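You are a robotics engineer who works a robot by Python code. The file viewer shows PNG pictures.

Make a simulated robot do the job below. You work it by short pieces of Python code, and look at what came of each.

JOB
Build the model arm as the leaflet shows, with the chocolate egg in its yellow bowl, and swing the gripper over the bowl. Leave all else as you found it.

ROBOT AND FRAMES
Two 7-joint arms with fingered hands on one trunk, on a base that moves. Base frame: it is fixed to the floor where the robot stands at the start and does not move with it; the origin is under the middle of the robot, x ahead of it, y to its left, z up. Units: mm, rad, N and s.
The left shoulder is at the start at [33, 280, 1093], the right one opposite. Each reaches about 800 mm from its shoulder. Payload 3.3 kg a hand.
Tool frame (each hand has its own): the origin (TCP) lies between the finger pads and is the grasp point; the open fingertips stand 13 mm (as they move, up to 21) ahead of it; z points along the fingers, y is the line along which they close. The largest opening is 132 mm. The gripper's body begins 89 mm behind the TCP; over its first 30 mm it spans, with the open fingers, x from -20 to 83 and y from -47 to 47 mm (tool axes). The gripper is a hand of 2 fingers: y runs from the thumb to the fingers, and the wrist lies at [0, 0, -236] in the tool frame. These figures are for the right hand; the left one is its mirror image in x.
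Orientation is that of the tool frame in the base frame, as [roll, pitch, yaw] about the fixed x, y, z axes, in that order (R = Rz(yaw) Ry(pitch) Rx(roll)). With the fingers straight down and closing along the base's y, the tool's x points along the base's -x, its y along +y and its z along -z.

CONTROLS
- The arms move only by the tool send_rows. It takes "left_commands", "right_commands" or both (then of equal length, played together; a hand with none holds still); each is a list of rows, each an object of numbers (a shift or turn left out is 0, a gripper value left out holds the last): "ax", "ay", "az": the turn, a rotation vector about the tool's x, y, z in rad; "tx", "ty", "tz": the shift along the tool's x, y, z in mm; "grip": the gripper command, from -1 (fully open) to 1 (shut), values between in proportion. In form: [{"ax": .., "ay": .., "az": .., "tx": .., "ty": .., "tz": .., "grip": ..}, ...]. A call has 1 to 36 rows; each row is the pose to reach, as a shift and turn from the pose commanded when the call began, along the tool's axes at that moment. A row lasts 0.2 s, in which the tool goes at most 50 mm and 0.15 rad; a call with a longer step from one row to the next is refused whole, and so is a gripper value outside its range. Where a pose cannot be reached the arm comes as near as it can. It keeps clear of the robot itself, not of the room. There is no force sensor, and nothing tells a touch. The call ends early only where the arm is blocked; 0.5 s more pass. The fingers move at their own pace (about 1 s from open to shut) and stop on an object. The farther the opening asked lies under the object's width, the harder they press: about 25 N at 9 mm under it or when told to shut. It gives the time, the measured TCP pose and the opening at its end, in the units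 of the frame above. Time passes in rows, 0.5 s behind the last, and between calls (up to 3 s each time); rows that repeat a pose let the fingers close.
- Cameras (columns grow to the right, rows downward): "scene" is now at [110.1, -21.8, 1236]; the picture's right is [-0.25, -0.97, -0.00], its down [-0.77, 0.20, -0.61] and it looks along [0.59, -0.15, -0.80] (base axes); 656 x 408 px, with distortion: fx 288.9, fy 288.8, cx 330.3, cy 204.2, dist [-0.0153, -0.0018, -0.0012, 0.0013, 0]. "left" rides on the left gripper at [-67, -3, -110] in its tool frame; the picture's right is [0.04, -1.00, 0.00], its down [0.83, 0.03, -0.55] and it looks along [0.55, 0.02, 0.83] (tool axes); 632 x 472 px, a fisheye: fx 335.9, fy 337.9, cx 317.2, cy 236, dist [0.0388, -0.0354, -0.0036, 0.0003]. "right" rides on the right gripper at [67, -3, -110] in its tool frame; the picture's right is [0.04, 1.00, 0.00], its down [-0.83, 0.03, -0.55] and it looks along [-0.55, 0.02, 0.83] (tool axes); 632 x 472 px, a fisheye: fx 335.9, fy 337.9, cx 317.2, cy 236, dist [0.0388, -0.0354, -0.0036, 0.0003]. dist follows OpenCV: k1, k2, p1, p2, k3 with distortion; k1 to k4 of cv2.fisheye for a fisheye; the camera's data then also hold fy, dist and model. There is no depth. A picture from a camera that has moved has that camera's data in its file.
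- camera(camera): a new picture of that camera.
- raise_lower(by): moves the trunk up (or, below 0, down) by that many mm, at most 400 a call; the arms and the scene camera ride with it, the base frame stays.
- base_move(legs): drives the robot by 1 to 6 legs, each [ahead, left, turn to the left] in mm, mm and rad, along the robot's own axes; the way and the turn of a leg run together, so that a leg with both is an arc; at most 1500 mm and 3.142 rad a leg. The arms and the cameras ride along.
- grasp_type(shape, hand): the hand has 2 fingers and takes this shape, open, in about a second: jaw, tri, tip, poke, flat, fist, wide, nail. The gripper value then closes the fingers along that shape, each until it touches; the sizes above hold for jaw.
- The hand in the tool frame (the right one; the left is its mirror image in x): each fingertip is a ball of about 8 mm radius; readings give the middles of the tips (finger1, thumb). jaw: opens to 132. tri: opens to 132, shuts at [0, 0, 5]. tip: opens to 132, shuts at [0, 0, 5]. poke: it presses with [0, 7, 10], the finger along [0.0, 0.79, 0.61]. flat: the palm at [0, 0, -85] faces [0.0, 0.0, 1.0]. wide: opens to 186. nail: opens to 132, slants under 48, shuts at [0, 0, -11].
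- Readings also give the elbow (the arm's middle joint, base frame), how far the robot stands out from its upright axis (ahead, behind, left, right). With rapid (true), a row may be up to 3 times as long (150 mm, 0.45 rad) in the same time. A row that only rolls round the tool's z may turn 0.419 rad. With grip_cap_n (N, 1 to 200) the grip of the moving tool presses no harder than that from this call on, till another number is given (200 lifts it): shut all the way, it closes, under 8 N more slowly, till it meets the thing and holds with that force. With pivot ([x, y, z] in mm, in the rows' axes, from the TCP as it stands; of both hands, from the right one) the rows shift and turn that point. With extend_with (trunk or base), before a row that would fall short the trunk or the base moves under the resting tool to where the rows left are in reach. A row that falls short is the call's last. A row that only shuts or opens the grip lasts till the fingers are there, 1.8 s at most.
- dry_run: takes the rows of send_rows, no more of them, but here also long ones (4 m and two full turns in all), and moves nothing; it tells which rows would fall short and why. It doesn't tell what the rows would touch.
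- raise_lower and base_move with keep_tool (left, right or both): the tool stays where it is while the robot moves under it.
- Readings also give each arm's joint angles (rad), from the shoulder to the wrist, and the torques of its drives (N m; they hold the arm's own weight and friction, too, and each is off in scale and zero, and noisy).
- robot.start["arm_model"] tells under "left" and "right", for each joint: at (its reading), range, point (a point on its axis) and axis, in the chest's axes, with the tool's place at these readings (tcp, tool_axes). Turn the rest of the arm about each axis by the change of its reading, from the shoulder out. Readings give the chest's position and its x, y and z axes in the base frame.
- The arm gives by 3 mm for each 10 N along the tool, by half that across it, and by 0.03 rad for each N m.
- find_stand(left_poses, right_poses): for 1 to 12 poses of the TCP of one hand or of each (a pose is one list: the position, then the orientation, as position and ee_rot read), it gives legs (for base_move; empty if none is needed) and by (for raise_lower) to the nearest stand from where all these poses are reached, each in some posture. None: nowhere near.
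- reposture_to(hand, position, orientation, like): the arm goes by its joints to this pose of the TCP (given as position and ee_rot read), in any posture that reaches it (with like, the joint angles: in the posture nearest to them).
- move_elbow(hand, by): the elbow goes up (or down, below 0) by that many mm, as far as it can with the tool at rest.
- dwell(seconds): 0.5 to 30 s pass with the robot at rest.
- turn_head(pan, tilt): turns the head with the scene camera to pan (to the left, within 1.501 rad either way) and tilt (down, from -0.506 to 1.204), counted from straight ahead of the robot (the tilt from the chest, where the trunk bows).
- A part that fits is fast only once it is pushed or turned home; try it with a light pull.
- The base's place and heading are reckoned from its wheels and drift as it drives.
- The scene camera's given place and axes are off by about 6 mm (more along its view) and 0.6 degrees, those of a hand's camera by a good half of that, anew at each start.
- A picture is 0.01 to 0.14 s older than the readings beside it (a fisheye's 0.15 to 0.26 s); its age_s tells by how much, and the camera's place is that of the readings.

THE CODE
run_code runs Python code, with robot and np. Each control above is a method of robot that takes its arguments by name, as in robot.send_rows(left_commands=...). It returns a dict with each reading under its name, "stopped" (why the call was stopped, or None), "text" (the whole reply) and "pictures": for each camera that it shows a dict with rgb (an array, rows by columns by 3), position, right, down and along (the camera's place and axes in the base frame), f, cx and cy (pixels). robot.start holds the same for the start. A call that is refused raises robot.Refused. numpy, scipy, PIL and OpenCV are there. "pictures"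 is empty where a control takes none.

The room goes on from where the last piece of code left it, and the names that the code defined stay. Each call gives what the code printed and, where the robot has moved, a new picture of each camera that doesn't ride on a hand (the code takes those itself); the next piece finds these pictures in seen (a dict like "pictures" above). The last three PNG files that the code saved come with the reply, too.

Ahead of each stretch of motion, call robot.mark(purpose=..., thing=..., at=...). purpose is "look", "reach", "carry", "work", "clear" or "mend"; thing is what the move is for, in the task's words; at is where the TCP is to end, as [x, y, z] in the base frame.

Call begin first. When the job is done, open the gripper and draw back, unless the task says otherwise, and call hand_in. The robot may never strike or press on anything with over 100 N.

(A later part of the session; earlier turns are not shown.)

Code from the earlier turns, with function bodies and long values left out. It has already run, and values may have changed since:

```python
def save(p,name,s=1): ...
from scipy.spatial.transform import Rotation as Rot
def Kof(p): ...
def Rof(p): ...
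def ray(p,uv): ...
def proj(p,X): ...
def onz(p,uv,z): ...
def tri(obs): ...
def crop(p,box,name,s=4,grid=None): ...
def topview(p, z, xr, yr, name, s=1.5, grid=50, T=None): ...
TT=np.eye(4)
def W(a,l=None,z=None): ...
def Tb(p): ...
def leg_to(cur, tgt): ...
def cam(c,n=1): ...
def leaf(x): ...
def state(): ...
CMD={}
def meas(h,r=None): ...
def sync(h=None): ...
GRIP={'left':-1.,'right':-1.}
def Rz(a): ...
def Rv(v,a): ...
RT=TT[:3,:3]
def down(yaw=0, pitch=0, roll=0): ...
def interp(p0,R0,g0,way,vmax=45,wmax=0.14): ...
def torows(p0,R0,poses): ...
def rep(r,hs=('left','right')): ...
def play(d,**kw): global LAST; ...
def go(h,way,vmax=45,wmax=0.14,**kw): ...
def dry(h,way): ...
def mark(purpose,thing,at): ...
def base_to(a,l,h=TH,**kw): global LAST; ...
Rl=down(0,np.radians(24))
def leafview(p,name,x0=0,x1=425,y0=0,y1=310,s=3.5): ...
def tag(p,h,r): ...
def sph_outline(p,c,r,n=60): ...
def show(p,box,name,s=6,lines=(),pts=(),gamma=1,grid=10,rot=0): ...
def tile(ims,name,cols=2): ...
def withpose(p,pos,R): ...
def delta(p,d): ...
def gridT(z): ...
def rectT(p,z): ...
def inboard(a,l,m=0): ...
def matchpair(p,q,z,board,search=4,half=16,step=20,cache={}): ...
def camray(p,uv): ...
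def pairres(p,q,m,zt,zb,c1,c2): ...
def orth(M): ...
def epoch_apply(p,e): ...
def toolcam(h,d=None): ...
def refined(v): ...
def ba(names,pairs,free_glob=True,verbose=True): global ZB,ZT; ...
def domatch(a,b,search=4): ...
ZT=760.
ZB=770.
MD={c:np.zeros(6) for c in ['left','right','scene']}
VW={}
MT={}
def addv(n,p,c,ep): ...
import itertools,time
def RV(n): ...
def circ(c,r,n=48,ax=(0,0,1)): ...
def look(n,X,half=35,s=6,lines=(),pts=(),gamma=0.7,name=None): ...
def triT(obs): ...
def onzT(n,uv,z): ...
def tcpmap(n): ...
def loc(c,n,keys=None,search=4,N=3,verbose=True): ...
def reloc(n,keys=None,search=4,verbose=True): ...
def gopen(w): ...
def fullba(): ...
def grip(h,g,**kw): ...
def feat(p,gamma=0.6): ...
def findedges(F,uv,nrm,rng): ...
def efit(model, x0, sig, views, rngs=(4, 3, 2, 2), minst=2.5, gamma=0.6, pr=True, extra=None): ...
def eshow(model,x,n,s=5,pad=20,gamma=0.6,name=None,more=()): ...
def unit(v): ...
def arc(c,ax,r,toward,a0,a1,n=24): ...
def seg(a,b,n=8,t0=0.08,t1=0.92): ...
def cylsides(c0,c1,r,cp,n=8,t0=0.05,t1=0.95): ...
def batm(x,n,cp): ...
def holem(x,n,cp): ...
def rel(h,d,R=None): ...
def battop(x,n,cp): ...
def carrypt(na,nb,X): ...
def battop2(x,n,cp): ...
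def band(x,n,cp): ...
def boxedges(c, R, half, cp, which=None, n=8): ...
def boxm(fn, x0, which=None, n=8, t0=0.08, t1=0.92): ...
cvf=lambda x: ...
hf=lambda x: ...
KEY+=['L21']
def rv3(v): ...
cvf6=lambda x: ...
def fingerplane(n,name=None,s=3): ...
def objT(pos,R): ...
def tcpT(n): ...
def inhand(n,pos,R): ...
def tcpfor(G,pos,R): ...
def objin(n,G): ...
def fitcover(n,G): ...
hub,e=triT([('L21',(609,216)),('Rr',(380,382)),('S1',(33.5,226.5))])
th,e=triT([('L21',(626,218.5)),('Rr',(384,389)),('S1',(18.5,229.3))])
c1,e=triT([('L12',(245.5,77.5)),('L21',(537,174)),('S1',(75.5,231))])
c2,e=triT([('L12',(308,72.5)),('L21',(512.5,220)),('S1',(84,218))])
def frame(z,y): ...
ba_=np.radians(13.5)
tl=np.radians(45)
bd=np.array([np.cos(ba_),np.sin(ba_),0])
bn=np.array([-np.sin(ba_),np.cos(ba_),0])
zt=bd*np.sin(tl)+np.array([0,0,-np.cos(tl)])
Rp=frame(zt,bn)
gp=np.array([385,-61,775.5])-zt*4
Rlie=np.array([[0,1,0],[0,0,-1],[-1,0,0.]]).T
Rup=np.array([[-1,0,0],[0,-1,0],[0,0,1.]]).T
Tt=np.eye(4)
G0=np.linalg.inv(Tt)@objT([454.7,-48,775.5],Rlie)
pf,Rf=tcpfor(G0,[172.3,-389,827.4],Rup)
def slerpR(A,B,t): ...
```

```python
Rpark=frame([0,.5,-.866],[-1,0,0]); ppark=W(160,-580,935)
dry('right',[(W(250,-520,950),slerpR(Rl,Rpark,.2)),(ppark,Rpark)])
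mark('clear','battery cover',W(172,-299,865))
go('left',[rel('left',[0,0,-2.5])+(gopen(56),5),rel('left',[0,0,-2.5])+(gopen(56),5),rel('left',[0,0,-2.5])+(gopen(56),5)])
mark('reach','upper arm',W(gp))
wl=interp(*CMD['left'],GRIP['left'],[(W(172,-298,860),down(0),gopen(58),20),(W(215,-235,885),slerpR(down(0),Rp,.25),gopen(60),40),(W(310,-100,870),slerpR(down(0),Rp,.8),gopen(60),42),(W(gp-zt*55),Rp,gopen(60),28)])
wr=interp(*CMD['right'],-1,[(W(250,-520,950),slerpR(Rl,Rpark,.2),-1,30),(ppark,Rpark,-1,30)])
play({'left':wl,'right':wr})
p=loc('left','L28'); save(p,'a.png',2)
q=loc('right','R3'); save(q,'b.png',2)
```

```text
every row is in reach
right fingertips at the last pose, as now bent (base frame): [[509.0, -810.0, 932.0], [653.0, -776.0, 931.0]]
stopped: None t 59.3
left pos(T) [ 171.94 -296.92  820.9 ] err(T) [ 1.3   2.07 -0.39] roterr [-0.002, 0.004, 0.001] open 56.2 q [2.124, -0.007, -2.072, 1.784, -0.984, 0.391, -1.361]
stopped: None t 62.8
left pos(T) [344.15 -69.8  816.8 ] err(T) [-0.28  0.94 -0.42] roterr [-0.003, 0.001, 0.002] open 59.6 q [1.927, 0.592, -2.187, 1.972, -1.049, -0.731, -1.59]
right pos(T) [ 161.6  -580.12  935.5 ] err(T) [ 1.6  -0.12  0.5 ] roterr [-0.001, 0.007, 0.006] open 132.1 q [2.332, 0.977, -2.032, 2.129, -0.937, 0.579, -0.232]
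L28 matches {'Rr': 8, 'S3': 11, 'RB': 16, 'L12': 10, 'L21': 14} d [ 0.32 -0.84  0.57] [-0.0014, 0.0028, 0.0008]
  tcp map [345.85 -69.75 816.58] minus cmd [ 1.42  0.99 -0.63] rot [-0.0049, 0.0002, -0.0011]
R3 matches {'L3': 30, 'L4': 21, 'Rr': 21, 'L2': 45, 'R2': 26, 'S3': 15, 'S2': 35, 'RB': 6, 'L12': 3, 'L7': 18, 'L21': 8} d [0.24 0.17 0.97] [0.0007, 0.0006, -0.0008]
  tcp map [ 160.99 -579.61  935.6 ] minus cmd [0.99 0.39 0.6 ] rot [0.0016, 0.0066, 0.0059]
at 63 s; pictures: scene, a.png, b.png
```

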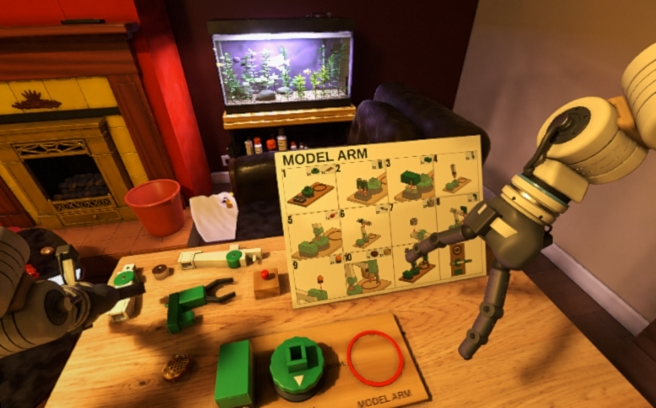

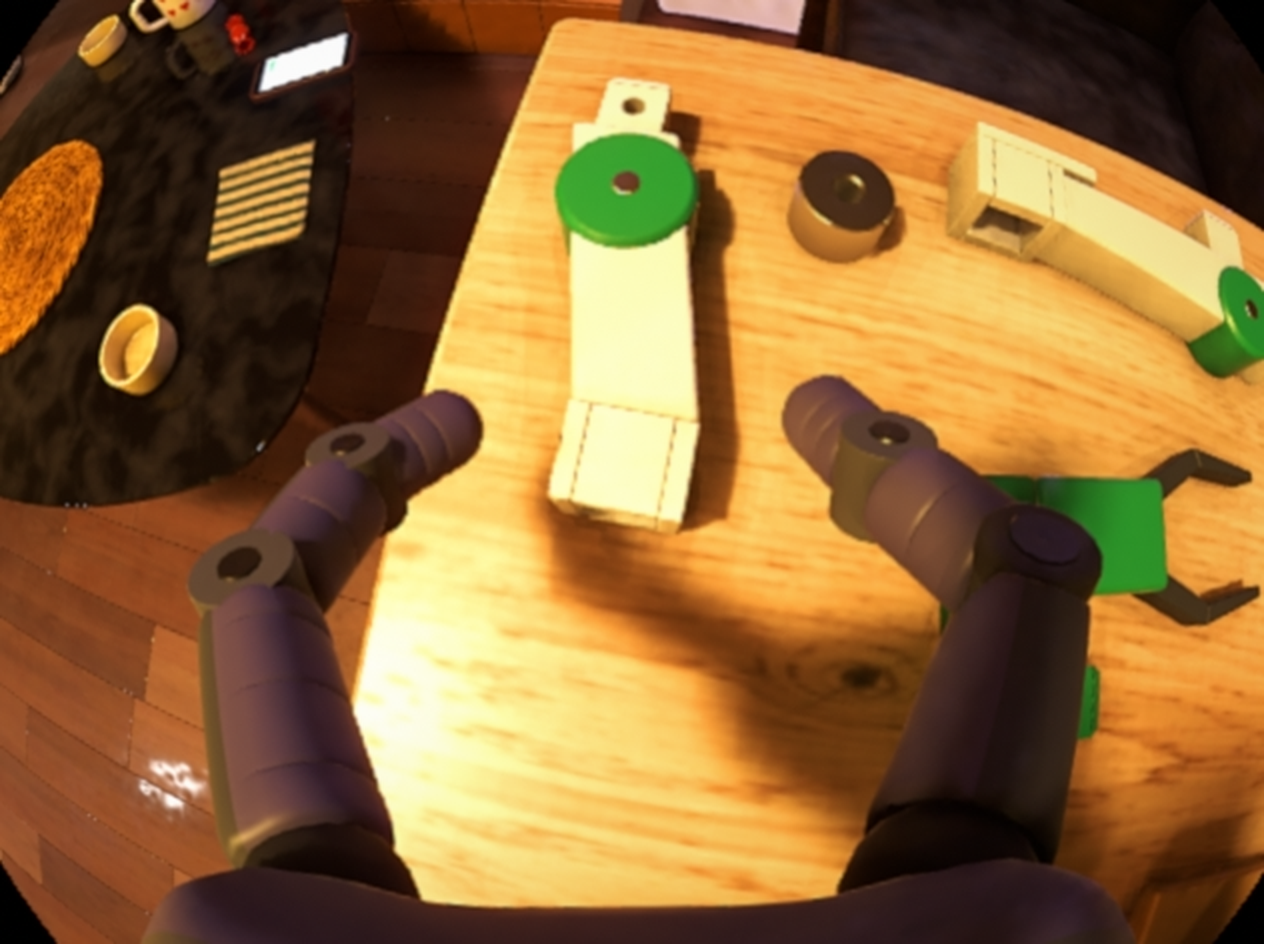

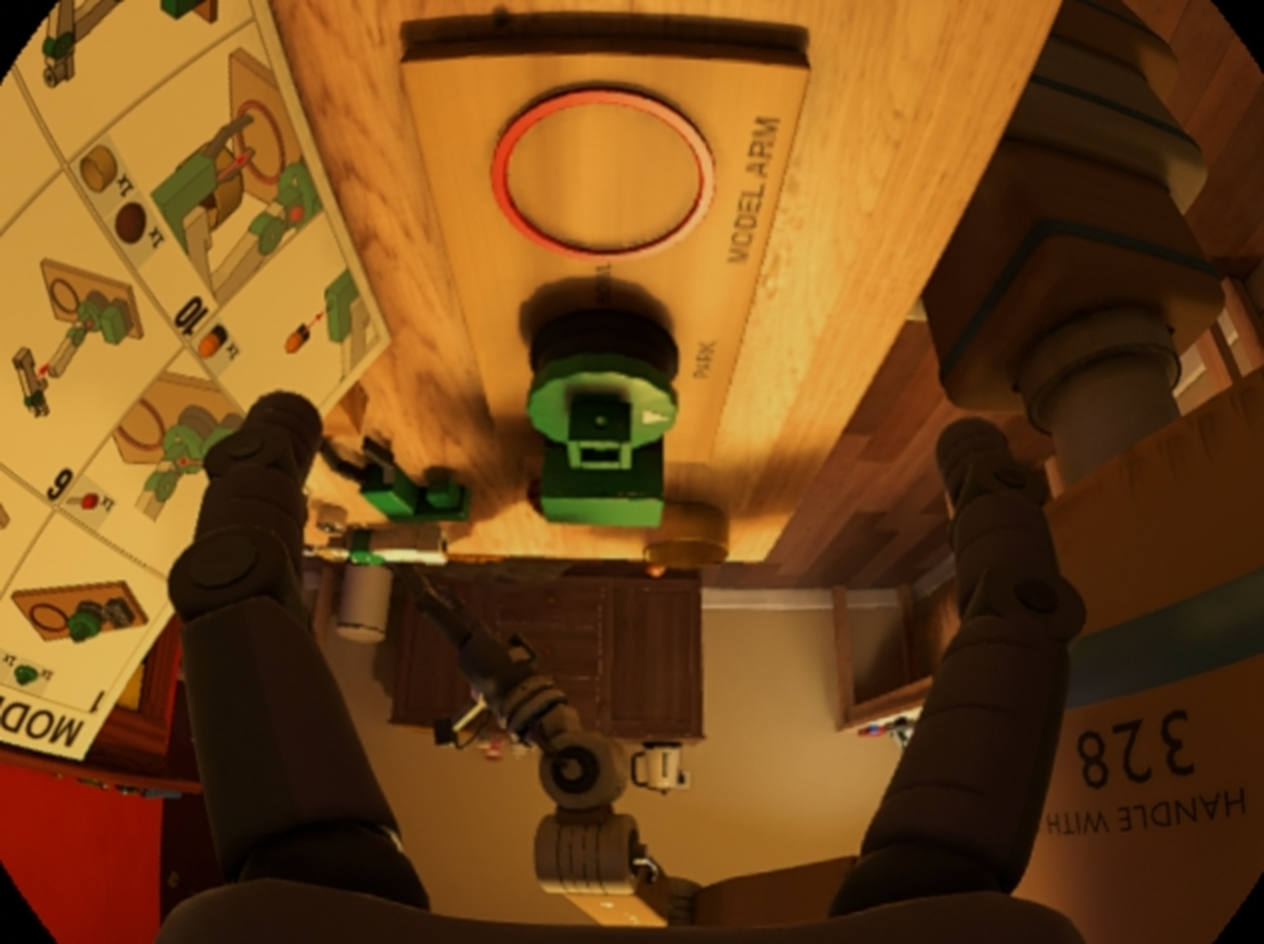

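```python
KEY+=['L28','R3']
t0=time.time()
for n in ['L6','L8','L9','L10','L11','L13','L15','L16','L17','L19','L20','L25','L26','L27']: VW[n]['skip']=True
def fullba():
    nm=[n for n in VW if not VW[n].get('skip')]; prs=[k for k in MT if len(MT[k])>=4 and k[0] in nm and k[1] in nm]
    ba(nm,prs,True,False); print(ZT,ZB,{k:np.round(v,4).tolist() for k,v in MD.items()})
for k in ['S1','S','S5']: domatch(k,'L28',3)
fullba(); print(time.time()-t0)
for n in ['L5','L7','L12','L21','L22','L23','L28','R3']:
    t,R=tcpmap(n);cm=VW[n]['cmd'];print(n,(t-cm[0])@RT,(t-VW[n]['meas'][0])@RT,np.round(Rot.from_matrix(R@cm[1].T).as_rotvec()@RT,4).tolist())
topview(RV('L28'),788,(320,480),(-100,-20),'a.png',7,10,TT)
show(RV('L28'),(260,25,370,135),'b.png',9,gamma=1.5);
```

```text
761.5066029704568 775.8236198749275 {'left': [0.4939, 3.1397, -0.4418, 0.0036, 0.004, -0.0028], 'right': [1.4012, -0.452, -1.0715, -0.0016, -0.0013, -0.0014], 'scene': [5.6154, 0.09, 13.3764, 0.005, -0.0065, -0.0016]}
33.08045768737793
L5 [-0.15  1.35  0.59] [0.21 0.63 1.99] [0.0034, 0.0019, -0.0021]
L7 [-0.04  0.53 -0.81] [-1.08  0.39 -0.11] [0.0045, 0.0066, -0.0014]
L12 [ 0.36  0.26 -1.88] [-0.36 -0.07 -1.58] [-0.0002, 0.0007, -0.0013]
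L21 [ 0.6   1.39 -1.67] [-0.14 -0.15 -1.07] [-0.0016, 0.0022, -0.0017]
L22 [-0.65 -0.89 -1.01] [-1.08 -1.57 -0.61] [-0.0011, 0.0011, -0.0008]
L23 [-0.56 -0.75  0.22] [-0.41 -1.69  0.11] [-0.0006, 0.004, -0.0016]
L28 [ 1.12  1.47 -0.29] [1.4  0.53 0.13] [-0.0039, -0.0, -0.0004]
R3 [1.51 0.48 0.51] [-0.1   0.6   0.01] [0.0018, 0.0066, 0.0061]
at 63 s; pictures: a.png, b.png
```

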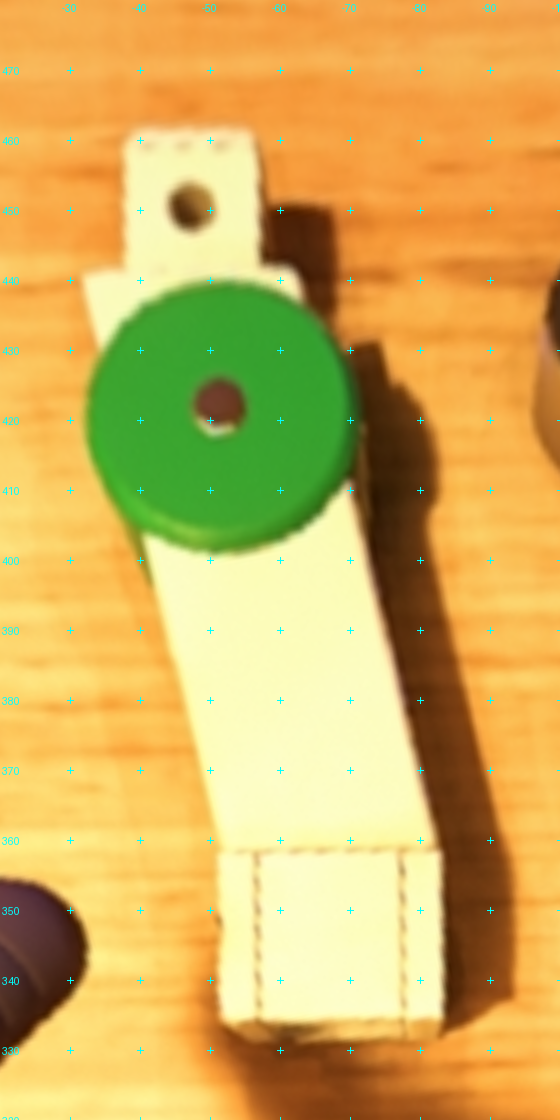

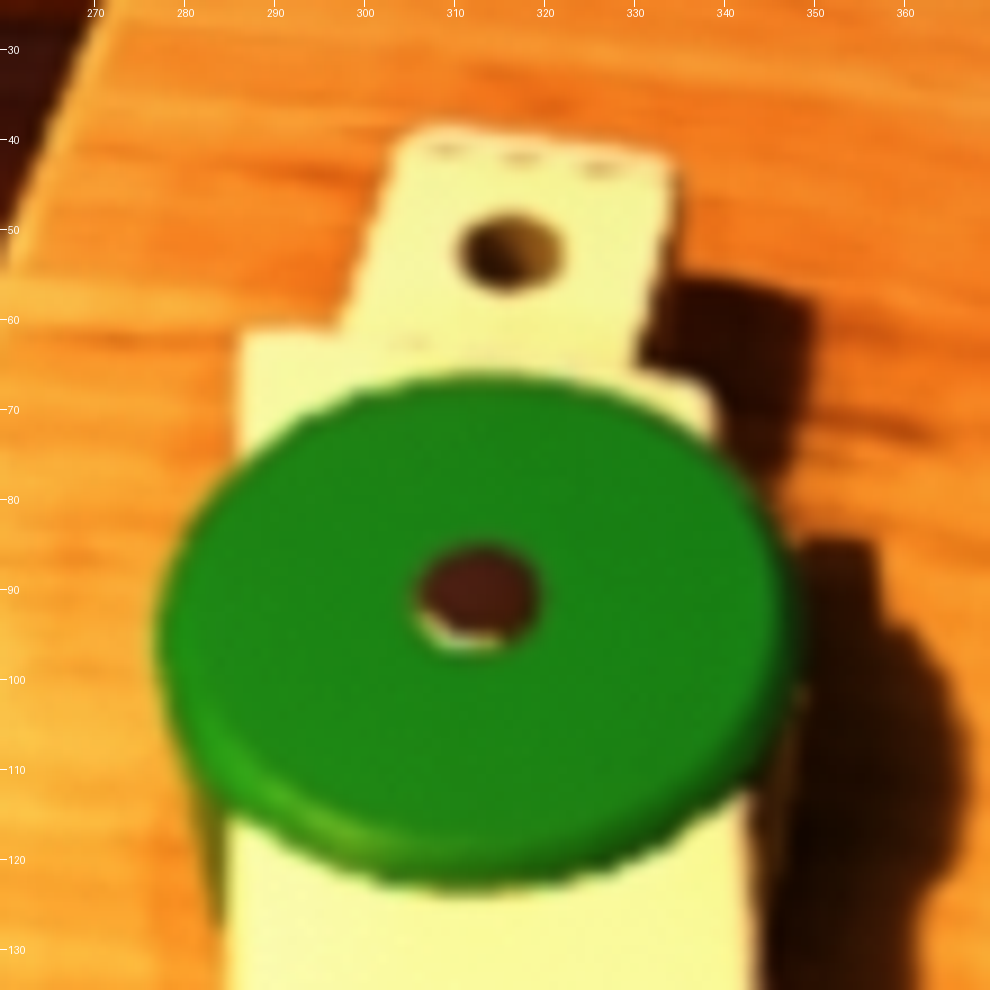

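```python
ba_=np.radians(14.0)
bd=np.array([np.cos(ba_),np.sin(ba_),0]);bn=np.array([-np.sin(ba_),np.cos(ba_),0])
zt=bd*np.sin(tl)+np.array([0,0,-np.cos(tl)]); Rp=frame(zt,bn)
gp=np.array([389.5,-59.9,775.8])-zt*4-1.3*bn-np.array([1.0,1.2,-0.6])
go('left',[(W(gp-zt*15),Rp,gopen(54),20),(W(gp),Rp,gopen(52),10)])
p=loc('left','L29'); save(p,'a.png',2)
```

```text
stopped: None t 64.3
left pos(T) [386.6  -61.76 778.  ] err(T) [ 0.53  1.28 -1.23] roterr [-0.0, 0.003, 0.005] open 52.4 q [1.784, 0.574, -2.178, 1.716, -0.84, -0.712, -1.845]
L29 matches {'RB': 3, 'L28': 24} d [-1.45 -0.33  0.31] [-0.0009, -0.0003, -0.0011]
  tcp map [386.07 -60.27 777.81] minus cmd [ 0.    2.77 -1.42] rot [-0.0006, 0.0043, 0.0025]
at 64 s; pictures: scene, a.png
```

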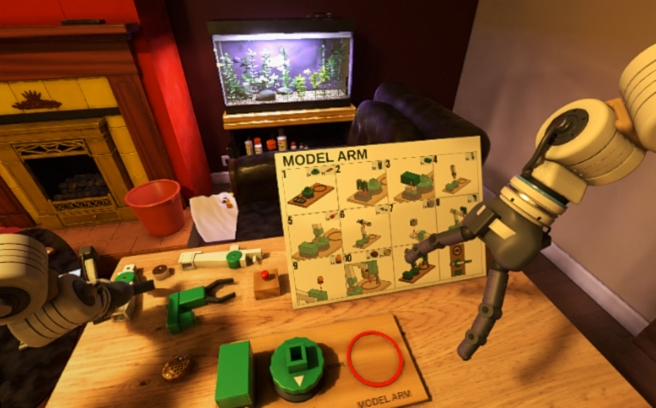

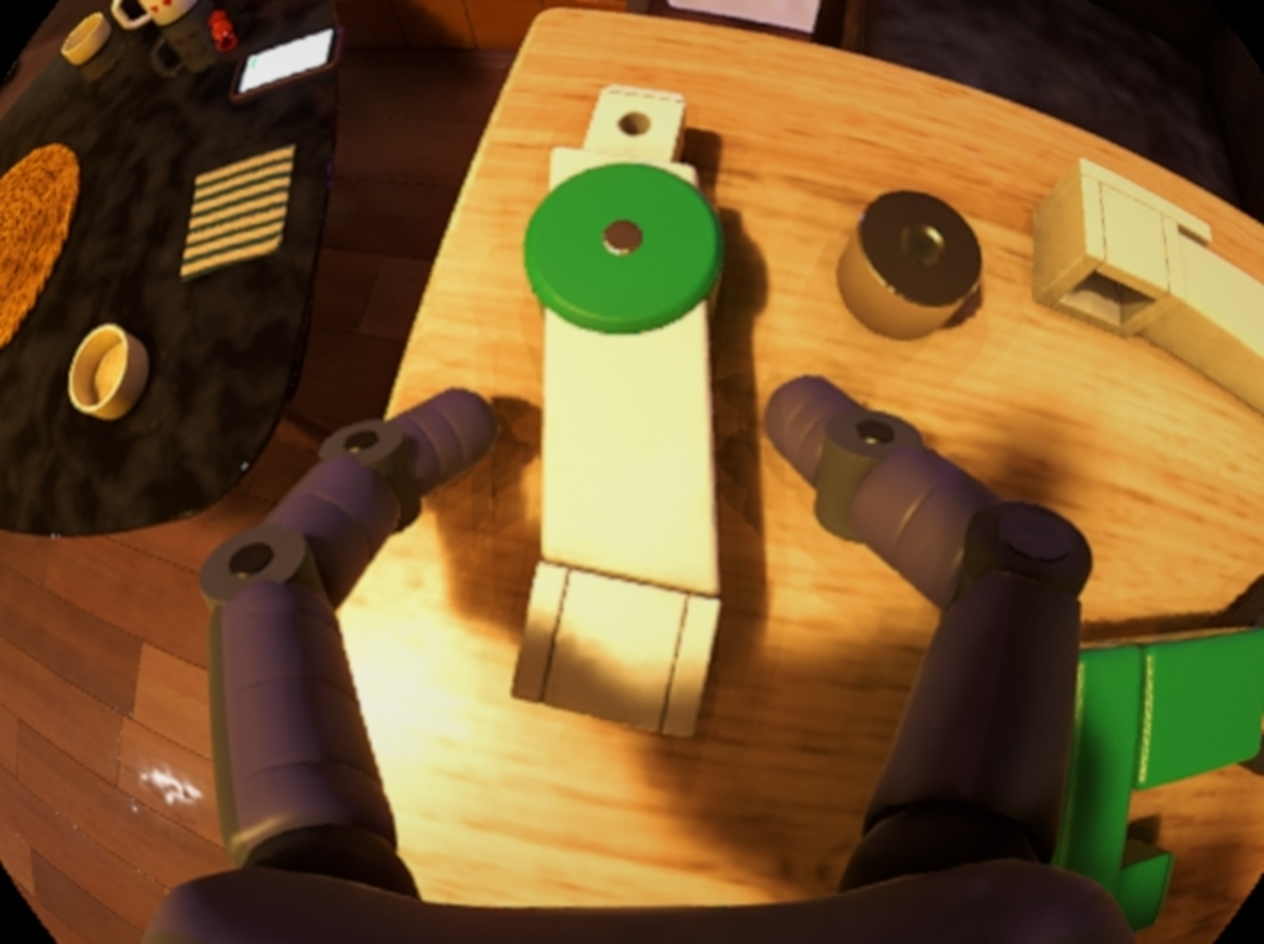

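```python
def poseR(x,R0): return rv3(x[3:6])@R0
# upper arm geometry g: wt,tt,lt,zh,rh, wb,tb,slope, zhub,rhub,thub, z0,z1,ws,ts,wi
UAN='wt tt lt zh rh wb tb s zhub rhub thub z0 z1 ws ts wi'.split()
def ua_edges(g,cpl,sel=('ten','hole','beam','hub','sock'),side=-1):
    wt,tt,lt,zh,rh,wb,tb,s,zhub,rhub,thub,z0,z1,ws,ts,wi=g; o=[]
    if 'ten' in sel:
        y=side*tt/2
        o+=[seg([k*wt/2,y,-6],[k*wt/2,y,-lt+2],6) for k in(1,-1)]+[seg([-wt/2+2,side*(tt/2-1),-lt],[wt/2-2,side*(tt/2-1),-lt],6)]
    if 'hole' in sel: o+=[arc([0,side*tt/2,-zh],[0,1,0],rh,[0,0,1],0,340,18)]
    if 'beam' in sel:
        y=side*tb/2
        o+=[seg([k*wb/2-s*38,y,38],[k*wb/2-s*z0,y,z0],12) for k in(1,-1)]
        o+=[seg([k*wb/2,y,0],[k*(wt/2+.5),y,0],3,.25,.8) for k in(1,-1)]
    if 'hub' in sel:
        o+=[arc([-s*zhub,side*(thub/2-.5),zhub],[0,1,0],rhub,[0,0,-1],-100,100,24),arc([-s*zhub,side*(thub/2+.5),zhub],[0,1,0],3.5,[0,0,-1],-100,100,10),arc([-s*zhub,side*tb/2,zhub],[0,1,0],rhub+.2,[0,0,1],-35,35,10)]
    if 'sock' in sel:
        y=side*ts/2;xs=-s*z0
        o+=[seg([xs+k*ws/2,y,z0],[xs+k*ws/2,y,z1],8) for k in(1,-1)]+[seg([xs-ws/2,y,z1],[xs+ws/2,y,z1],8)]
    if 'seam' in sel:
        y=side*ts/2;xs=-s*z0
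        o+=[seg([xs+k*wi/2,y,z0],[xs+k*wi/2,y,z1],8) for k in(1,-1)]
    if 'bot' in sel:
        y=-side*ts/2;xs=-s*z0
        o+=[seg([xs-ws/2,y,z1],[xs+ws/2,y,z1],8)]+[seg([xs+k*ws/2,y,z1],[xs+k*ws/2,-y,z1],6) for k in(1,-1)]
    return o
UASEL={'L28':('ten','hole','beam','hub','sock'),'L29':('ten','hole','beam','hub','sock'),'L21':('hole','beam','hub','sock','bot'),'L12':('sock',),'Rr':('ten','beam','hub'),'S1':('ten','beam','hub','sock','bot'),'S':('beam','hub','sock','bot'),'S4':('beam','hub','sock','bot')}
def uam(x,n,cp):
    R=poseR(x,Rlie); return [x[:3]+e@R.T for e in ua_edges(x[6:],None,UASEL[n])]
g0=[20,15,22,11.5,3.3, 31,24,0.25, 21,19,29, 83,107,32,27,21]
x0=[441.5,-47,776,0,0,0.008]+g0
sg=[2,2,1,.02,.02,.03]+[2,2,2,2,1,2,3,.03,2,2,2,3,3,2,2,1]
VW['S4']['d']=VW['S3']['d'].copy()
xua=efit(uam,x0,sg,['L28','L29','L21','L12','Rr','S1'],rngs=(4,3,2,2),gamma=1.0)
print(dict(zip(UAN,np.round(xua[6:],2))))
tile([eshow(uam,xua,n,None,10,gamma=1.2) for n in ['L28','L29','L21','S1']],'a.png')
```

```text
fit [442.194, -46.678, 775.413, -0.008, -0.006, 0.009, 19.72, 16.584, 21.034, 12.024, 3.378, 31.215, 23.672, 0.235, 21.455, 19.273, 26.809, 84.752, 108.009, 31.681, 27.844, 21.0] +- [0.256, 0.094, 0.453, 0.006, 0.005, 0.005, 0.179, 1.07, 0.398, 0.373, 0.08, 0.117, 0.615, 0.006, 0.261, 0.104, 0.885, 0.525, 0.314, 0.111, 0.457, 1.0] rms 0.51 used 624/656
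{'wt': np.float64(19.72), 'tt': np.float64(16.58), 'lt': np.float64(21.03), 'zh': np.float64(12.02), 'rh': np.float64(3.38), 'wb': np.float64(31.22), 'tb': np.float64(23.67), 's': np.float64(0.24), 'zhub': np.float64(21.45), 'rhub': np.float64(19.27), 'thub': np.float64(26.81), 'z0': np.float64(84.75), 'z1': np.float64(108.01), 'ws': np.float64(31.68), 'ts': np.float64(27.84), 'wi': np.float64(21.0)}
at 64 s; pictures: a.png
```

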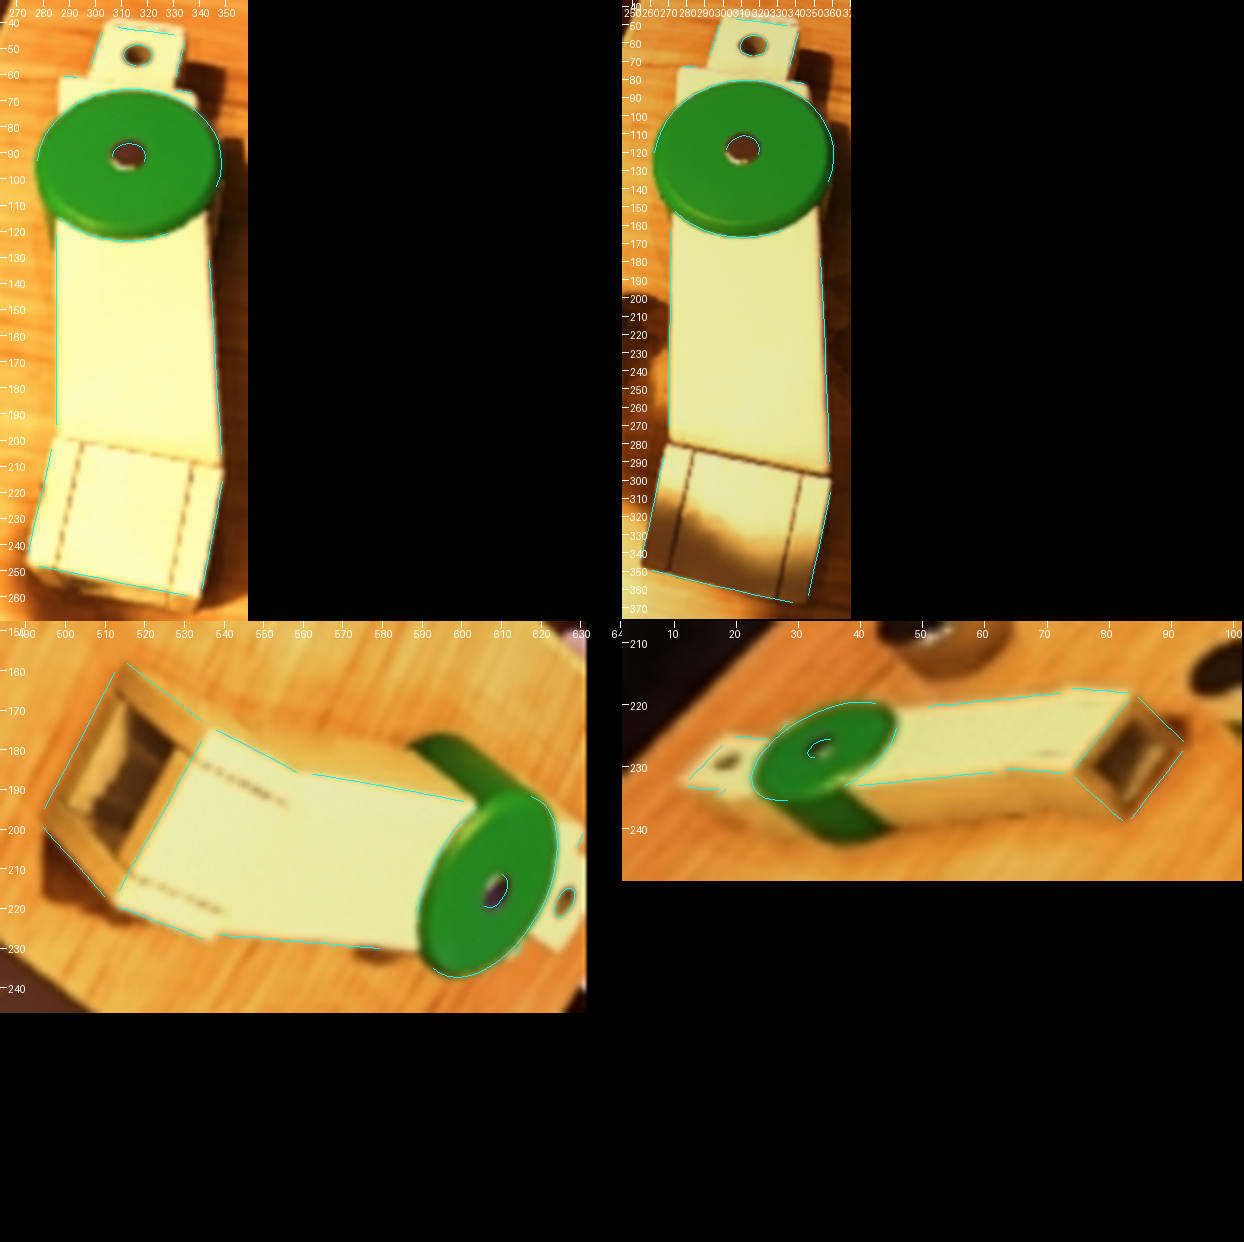

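```python
grip('left',1.0)
p=loc('left','L30')
GUA=xua[6:].copy(); GUA[2]=23.0
def fitpart(edgefn,pos,R,views,sig=(1.5,1.5,1.5,.03,.03,.03),rngs=(5,4,3,2,2),gamma=1.0,minst=2.5):
    m=lambda x,n,cp:[x[:3]+e@poseR(x,R).T for e in edgefn(n,(cp-pos)@R)]
    x=efit(m,[*pos,0,0,0],sig,views,rngs=rngs,gamma=gamma,minst=minst)
    return x[:3].copy(),poseR(x,R),(m,x)
uaF=lambda n,cpl:ua_edges(GUA,cpl)
pu,Ru,(m,x)=fitpart(uaF,xua[:3],poseR(xua,Rlie),['L30'])
i1=eshow(m,x,'L30',None,10,gamma=1.2)
def ttm(x,n,cp):
    R=Rz(x[3]);c=x[:3];wo,to,wi,ti,zh,zb=x[4:10];o=[]
    P=lambda a,b,z=0:c+R@[a,b,z]
    for w,t in((wo,to),(wi,ti)):
        o+=[seg(P(-w/2,k*t/2),P(w/2,k*t/2),8) for k in(1,-1)]+[seg(P(k*w/2,-t/2),P(k*w/2,t/2),8) for k in(1,-1)]
    s=np.sign(cp[1]-c0tt[1])
    if abs(cp[1]-c0tt[1])>70: o+=[arc(P(0,s*to/2,-zh),R@[0,1,0],3.4,[0,0,1],0,340,14)]
    return o
c0tt=np.array([172.4,-389,839.4])
xtt=efit(ttm,[*c0tt,0,31.7,27.8,21,17,12,25],[2,2,2,.05,1,1,1,1,1,1],['L7','L23','L3','S5','R3','R2','L24'],rngs=(3,2,2,2),minst=1.2,gamma=.5)
tile([i1]+[eshow(ttm,xtt,n,None,12,gamma=.45) for n in ['L7','L23','L3','S5','R3']],'a.png',3)
```

```text
stopped: None t 65.9
left pos(T) [386.65 -61.98 778.1 ] err(T) [ 0.58  1.07 -1.13] roterr [-0.001, 0.003, 0.004] open 26.7 q [1.784, 0.574, -2.178, 1.717, -0.84, -0.712, -1.845]
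L30 matches {'RB': 4, 'L28': 25} d [-1.38 -0.96 -0.24] [-0.0001, 0.0, -0.0007]
  tcp map [386.77 -60.43 778.61] minus cmd [ 0.7   2.62 -0.62] rot [-0.001, 0.0028, 0.0015]
fit [441.884, -47.012, 775.804, 0.0, 0.004, 0.001] +- [0.082, 0.118, 0.157, 0.012, 0.004, 0.001] rms 0.54 used 128/134
fit [172.773, -388.844, 837.335, -0.0, 31.691, 27.837, 20.489, 16.051, 10.489, 25.0] +- [0.052, 0.064, 0.086, 0.005, 0.132, 0.146, 0.113, 0.127, 0.196, 1.0] rms 0.54 used 493/518
at 66 s; pictures: scene, a.png
```

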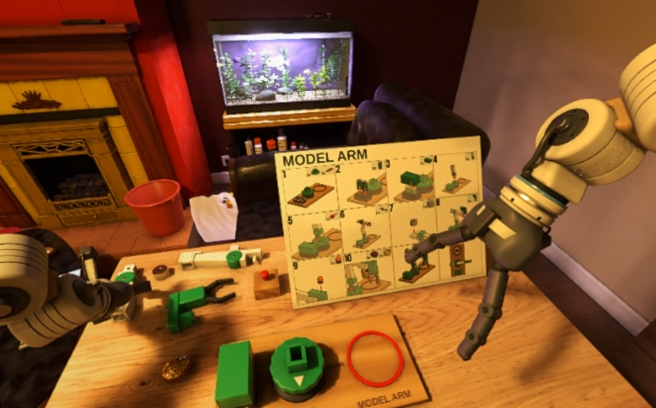

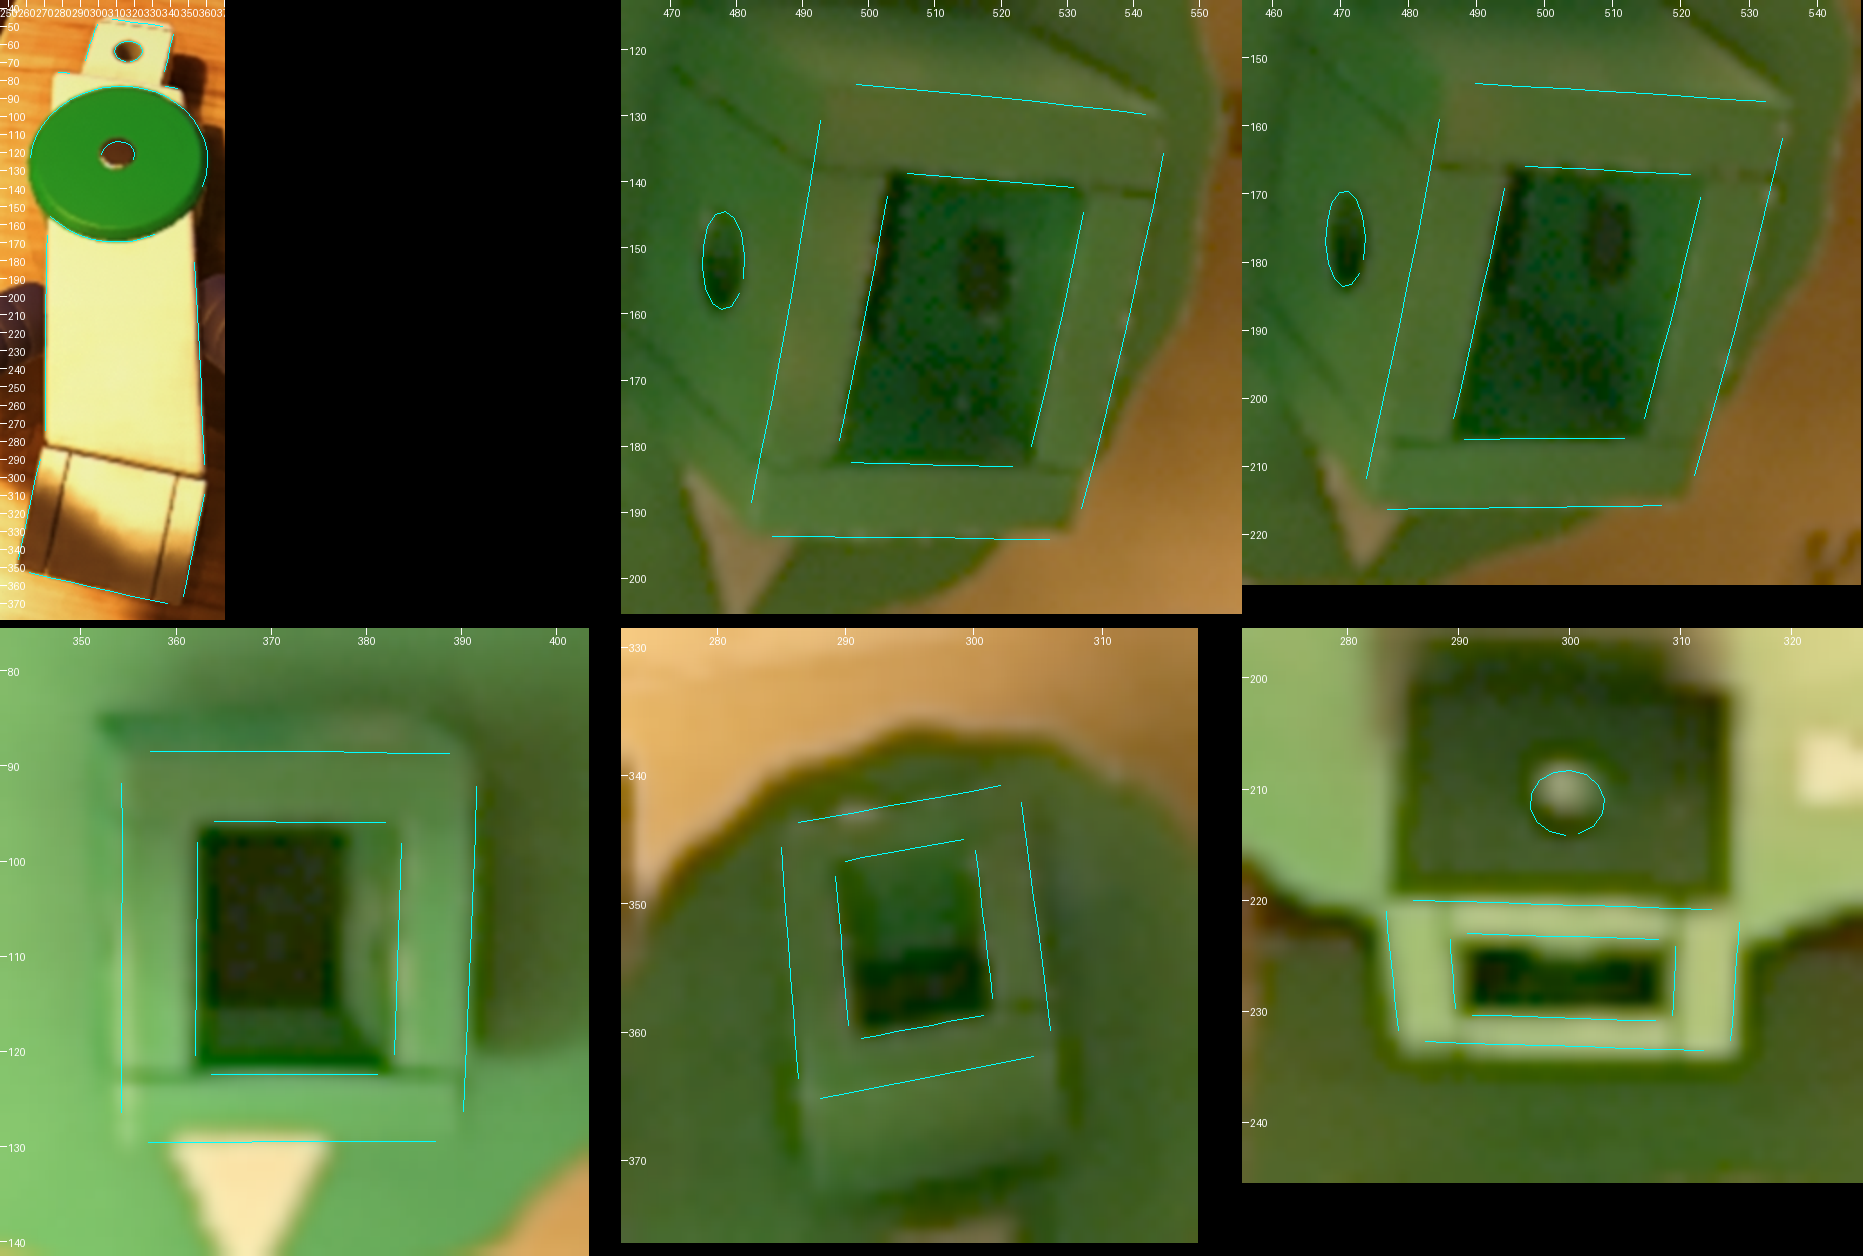

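```python
GUA[1]=15.8
pu,Ru,(m,x)=fitpart(uaF,pu,Ru,['L30'],rngs=(2,2))
G=inhand('L30',pu,Ru)
TTC=np.array([172.7,-388.85,837.3])
pf,Rf=tcpfor(G,TTC+[0,0,33],Rup); print(Tb(pf))
mark('carry','upper arm',pf-[0,0,33])
p0=Tb(CMD['left'][0])
way=[(W(p0+[-3,-1,25]),Rp,1,14),(W(p0+[-25,-25,90]),slerpR(Rp,Rf,.1),1,35),(W(290,-200,940),slerpR(Rp,Rf,.5),1),(W(205,-345,958),slerpR(Rp,Rf,.92),1,40),(pf+[0,0,14],Rf,1,25),(pf,Rf,1,10)]
go('left',way)
p=loc('left','L31'); save(p,'a.png',2)
pp,Rq=objin('L31',G); print(pp,Rot.from_matrix(Rq@Rup.T).as_rotvec().round(4).tolist())
pu,Ru,(m,x)=fitpart(uaF,pp,Rq,['L31']); print(Rot.from_matrix(Ru@Rup.T).as_rotvec().round(4).tolist())
eshow(m,x,'L31',3,30,gamma=.8,name='b.png',more=ttm(xtt,'L31',Tb(p['position'])));
```

```text
fit [441.892, -47.024, 776.009, -0.002, -0.004, 0.0] +- [0.082, 0.118, 0.162, 0.012, 0.004, 0.001] rms 0.53 used 127/134
[ 185.58 -386.03  925.54]
stopped: None t 70.7
left pos(T) [ 185.76 -385.71  925.  ] err(T) [ 0.18  0.33 -0.54] roterr [-0.0, 0.002, 0.003] open 26.7 q [1.677, 0.452, -1.436, 1.737, -0.946, 0.419, -0.003]
L31 matches {'L4': 7, 'L2': 12, 'R2': 10, 'S2': 8, 'L7': 5, 'R3': 13} d [0.79 1.91 1.24] [-0.0015, 0.002, -0.0006]
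  tcp map [ 185.87 -387.11  927.94] minus cmd [ 0.29 -1.07  2.39] rot [-0.0019, 0.0022, 0.0033]
[ 172.88 -390.07  872.73] [-0.0019, 0.0022, 0.0033]
fit [172.965, -390.44, 872.581, -0.013, -0.006, -0.003] +- [0.119, 0.156, 0.077, 0.004, 0.001, 0.013] rms 0.60 used 129/134
[-0.0147, -0.0034, 0.0002]
at 71 s; pictures: scene, a.png, b.png
```

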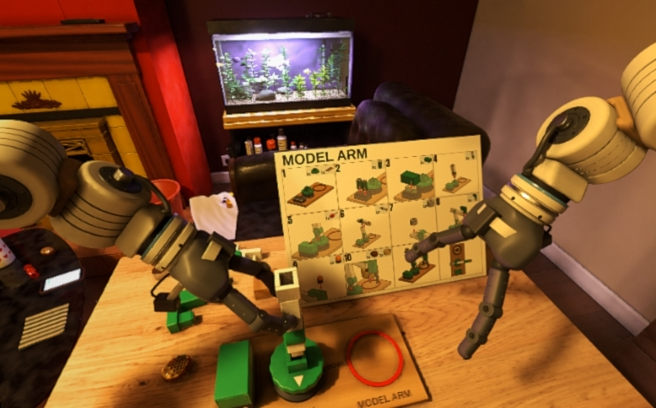

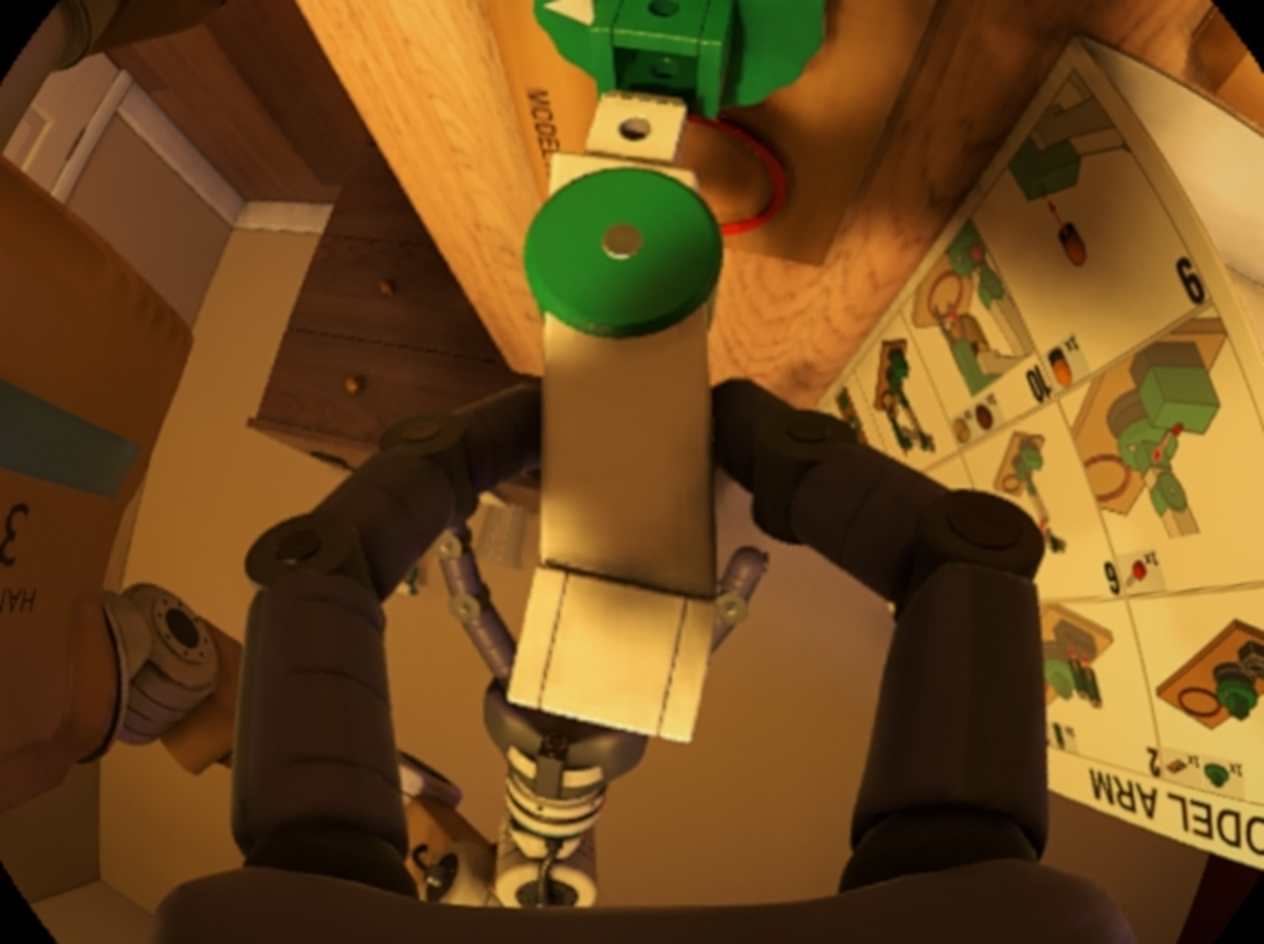

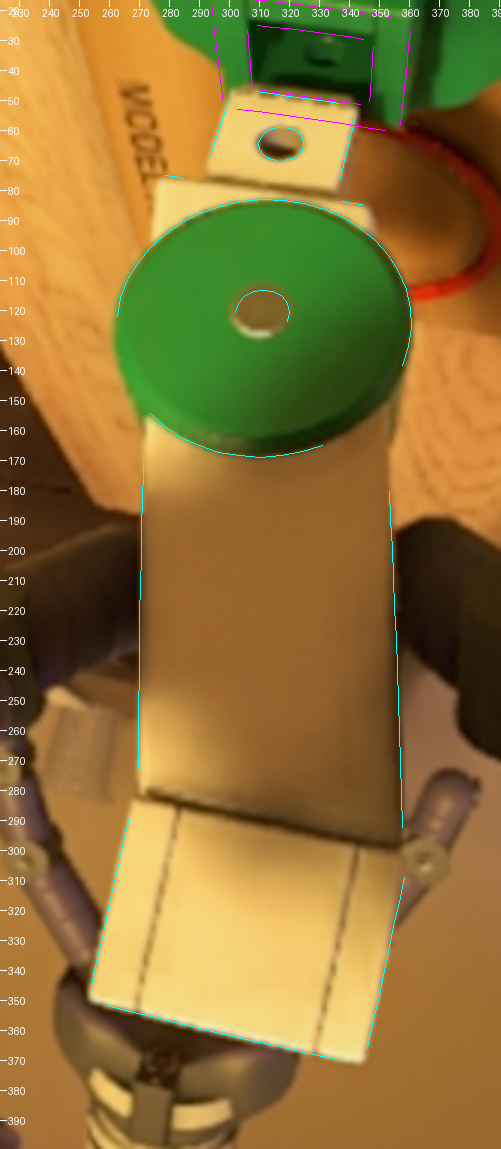

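```python
KEY+=['S5']
ps=loc('scene','S6',keys=['S3','S5','L3','R3']); pr=loc('right','R4',keys=['R3','L3','L2','S5','L7'])
def ua_front(g,sel=('ten','top','beam')):
    wt,tt,lt,zh,rh,wb,tb,s,zhub,rhub,thub,z0,z1,ws,ts,wi=g; o=[];xs=-s*z0
    if 'ten' in sel: o+=[seg([wt/2,k*tt/2,-4],[wt/2,k*tt/2,-lt+2],8) for k in(1,-1)]
    if 'top' in sel:
        for w,t in((ws,ts),(20.6,16.4)):
            o+=[seg([xs-w/2,k*t/2,z1],[xs+w/2,k*t/2,z1],8) for k in(1,-1)]+[seg([xs+k*w/2,-t/2,z1],[xs+k*w/2,t/2,z1],8) for k in(1,-1)]
    if 'beam' in sel: o+=[seg([wb/2-s*66,k*tb/2,66],[wb/2-s*z0,k*tb/2,z0],6) for k in(1,-1)]+[seg([xs+ws/2,k*ts/2,z0],[xs+ws/2,k*ts/2,z1],6) for k in(1,-1)]
    return o
def uaAll(n,cpl):
    if n[0]=='L': return ua_edges(GUA,cpl)
    if n[0]=='R': return ua_edges(GUA,cpl,side=1)
    return ua_front(GUA)
pu,Ru,(m,x)=fitpart(uaAll,pu,Ru,['L31','R4','S6'],rngs=(2,2,2)); print(Rot.from_matrix(Ru@Rup.T).as_rotvec().round(4).tolist())
tile([eshow(m,x,n,None,14,gamma=.6,more=ttm(xtt,n,Tb(RV(n)['position']))) for n in ['R4','S6']]+[look('S6',(172,-389,850),25,10,gamma=.6)],'a.png',3)
```

```text
S6 matches {'S3': 110, 'S5': 131, 'L3': 37, 'R3': 6} d [ 0.37 -0.35  0.2 ] [-0.0001, -0.0, 0.0003]
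R4 matches {'R3': 99, 'L3': 24, 'L2': 42, 'L7': 18} d [-0.49  0.61  1.14] [0.0005, 0.0008, 0.0013]
  tcp map [ 162.04 -580.5   935.06] minus cmd [ 2.04 -0.5   0.06] rot [0.002, 0.007, 0.0046]
fit [173.002, -390.452, 872.518, 0.007, -0.0, 0.006] +- [0.067, 0.139, 0.064, 0.002, 0.001, 0.005] rms 0.69 used 329/372
[-0.0075, -0.0038, 0.0064]
at 71 s; pictures: a.png
```

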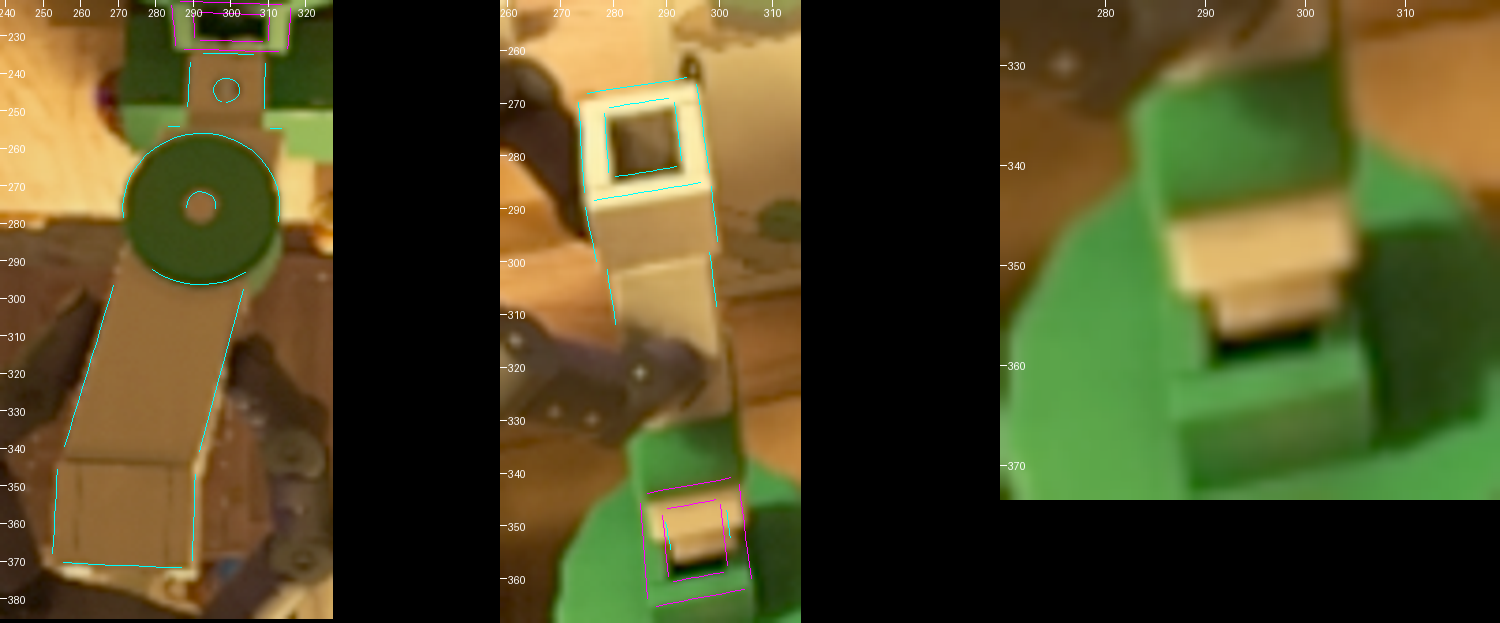

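```python
def corr(h,pos,R,tpos,tR):
    D=objT(tpos,tR)@np.linalg.inv(objT(pos,R))
    return D[:3,:3]@CMD[h][0]+D[:3,3],D[:3,:3]@CMD[h][1]
pc,Rc=corr('left',pu,Ru,TTC+[0,0,25.5],Rup)
go('left',[(pc,Rc,1,4)])
def allviews(i):
    loc('left','L%d'%i); loc('scene','Sx%d'%i,keys=['S3','S5','L3','R3'],verbose=False); loc('right','R%d'%i,keys=['R3','L3','L2','S5','L7'],verbose=False)
    for n in ['L%d'%i,'Sx%d'%i,'R%d'%i]: VW[n]['skip']=True
    return ['L%d'%i,'R%d'%i,'Sx%d'%i]
def rerr(R,R0): return Rot.from_matrix(R@R0.T).as_rotvec().round(4).tolist()
vs=allviews(32)
pu,Ru,(m,x)=fitpart(uaAll,TTC+[0,0,25.5],Rup,vs,rngs=(3,2,2)); print(pu-TTC,rerr(Ru,Rup))
tile([look('L32',(172,-389,840),50,6,gamma=.7),look('R32',(172,-389,845),25,12,gamma=.6),look('Sx32',(172,-389,845),20,15,gamma=.6)],'a.png',3)
```

```text
stopped: None t 71.7
left pos(T) [ 185.25 -383.94  915.1 ] err(T) [-0.26  0.97 -0.71] roterr [-0.007, -0.001, -0.002] open 26.7 q [1.66, 0.45, -1.452, 1.726, -0.939, 0.417, -0.033]
L32 matches {'L3': 3, 'L4': 5, 'L2': 5, 'R2': 7, 'S2': 5, 'R3': 5} d [0.05 1.68 0.86] [-0.0026, 0.0009, -0.0009]
  tcp map [ 185.74 -385.91  915.53] minus cmd [ 0.24 -1.   -0.27] rot [-0.0069, -0.001, -0.0002]
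fit [172.75, -388.623, 860.128, -0.0, -0.004, -0.012] +- [0.069, 0.13, 0.061, 0.002, 0.001, 0.005] rms 0.57 used 347/372
[ 0.05  0.23 22.83] [-0.0, -0.0037, -0.0124]
at 72 s; pictures: scene, a.png
```

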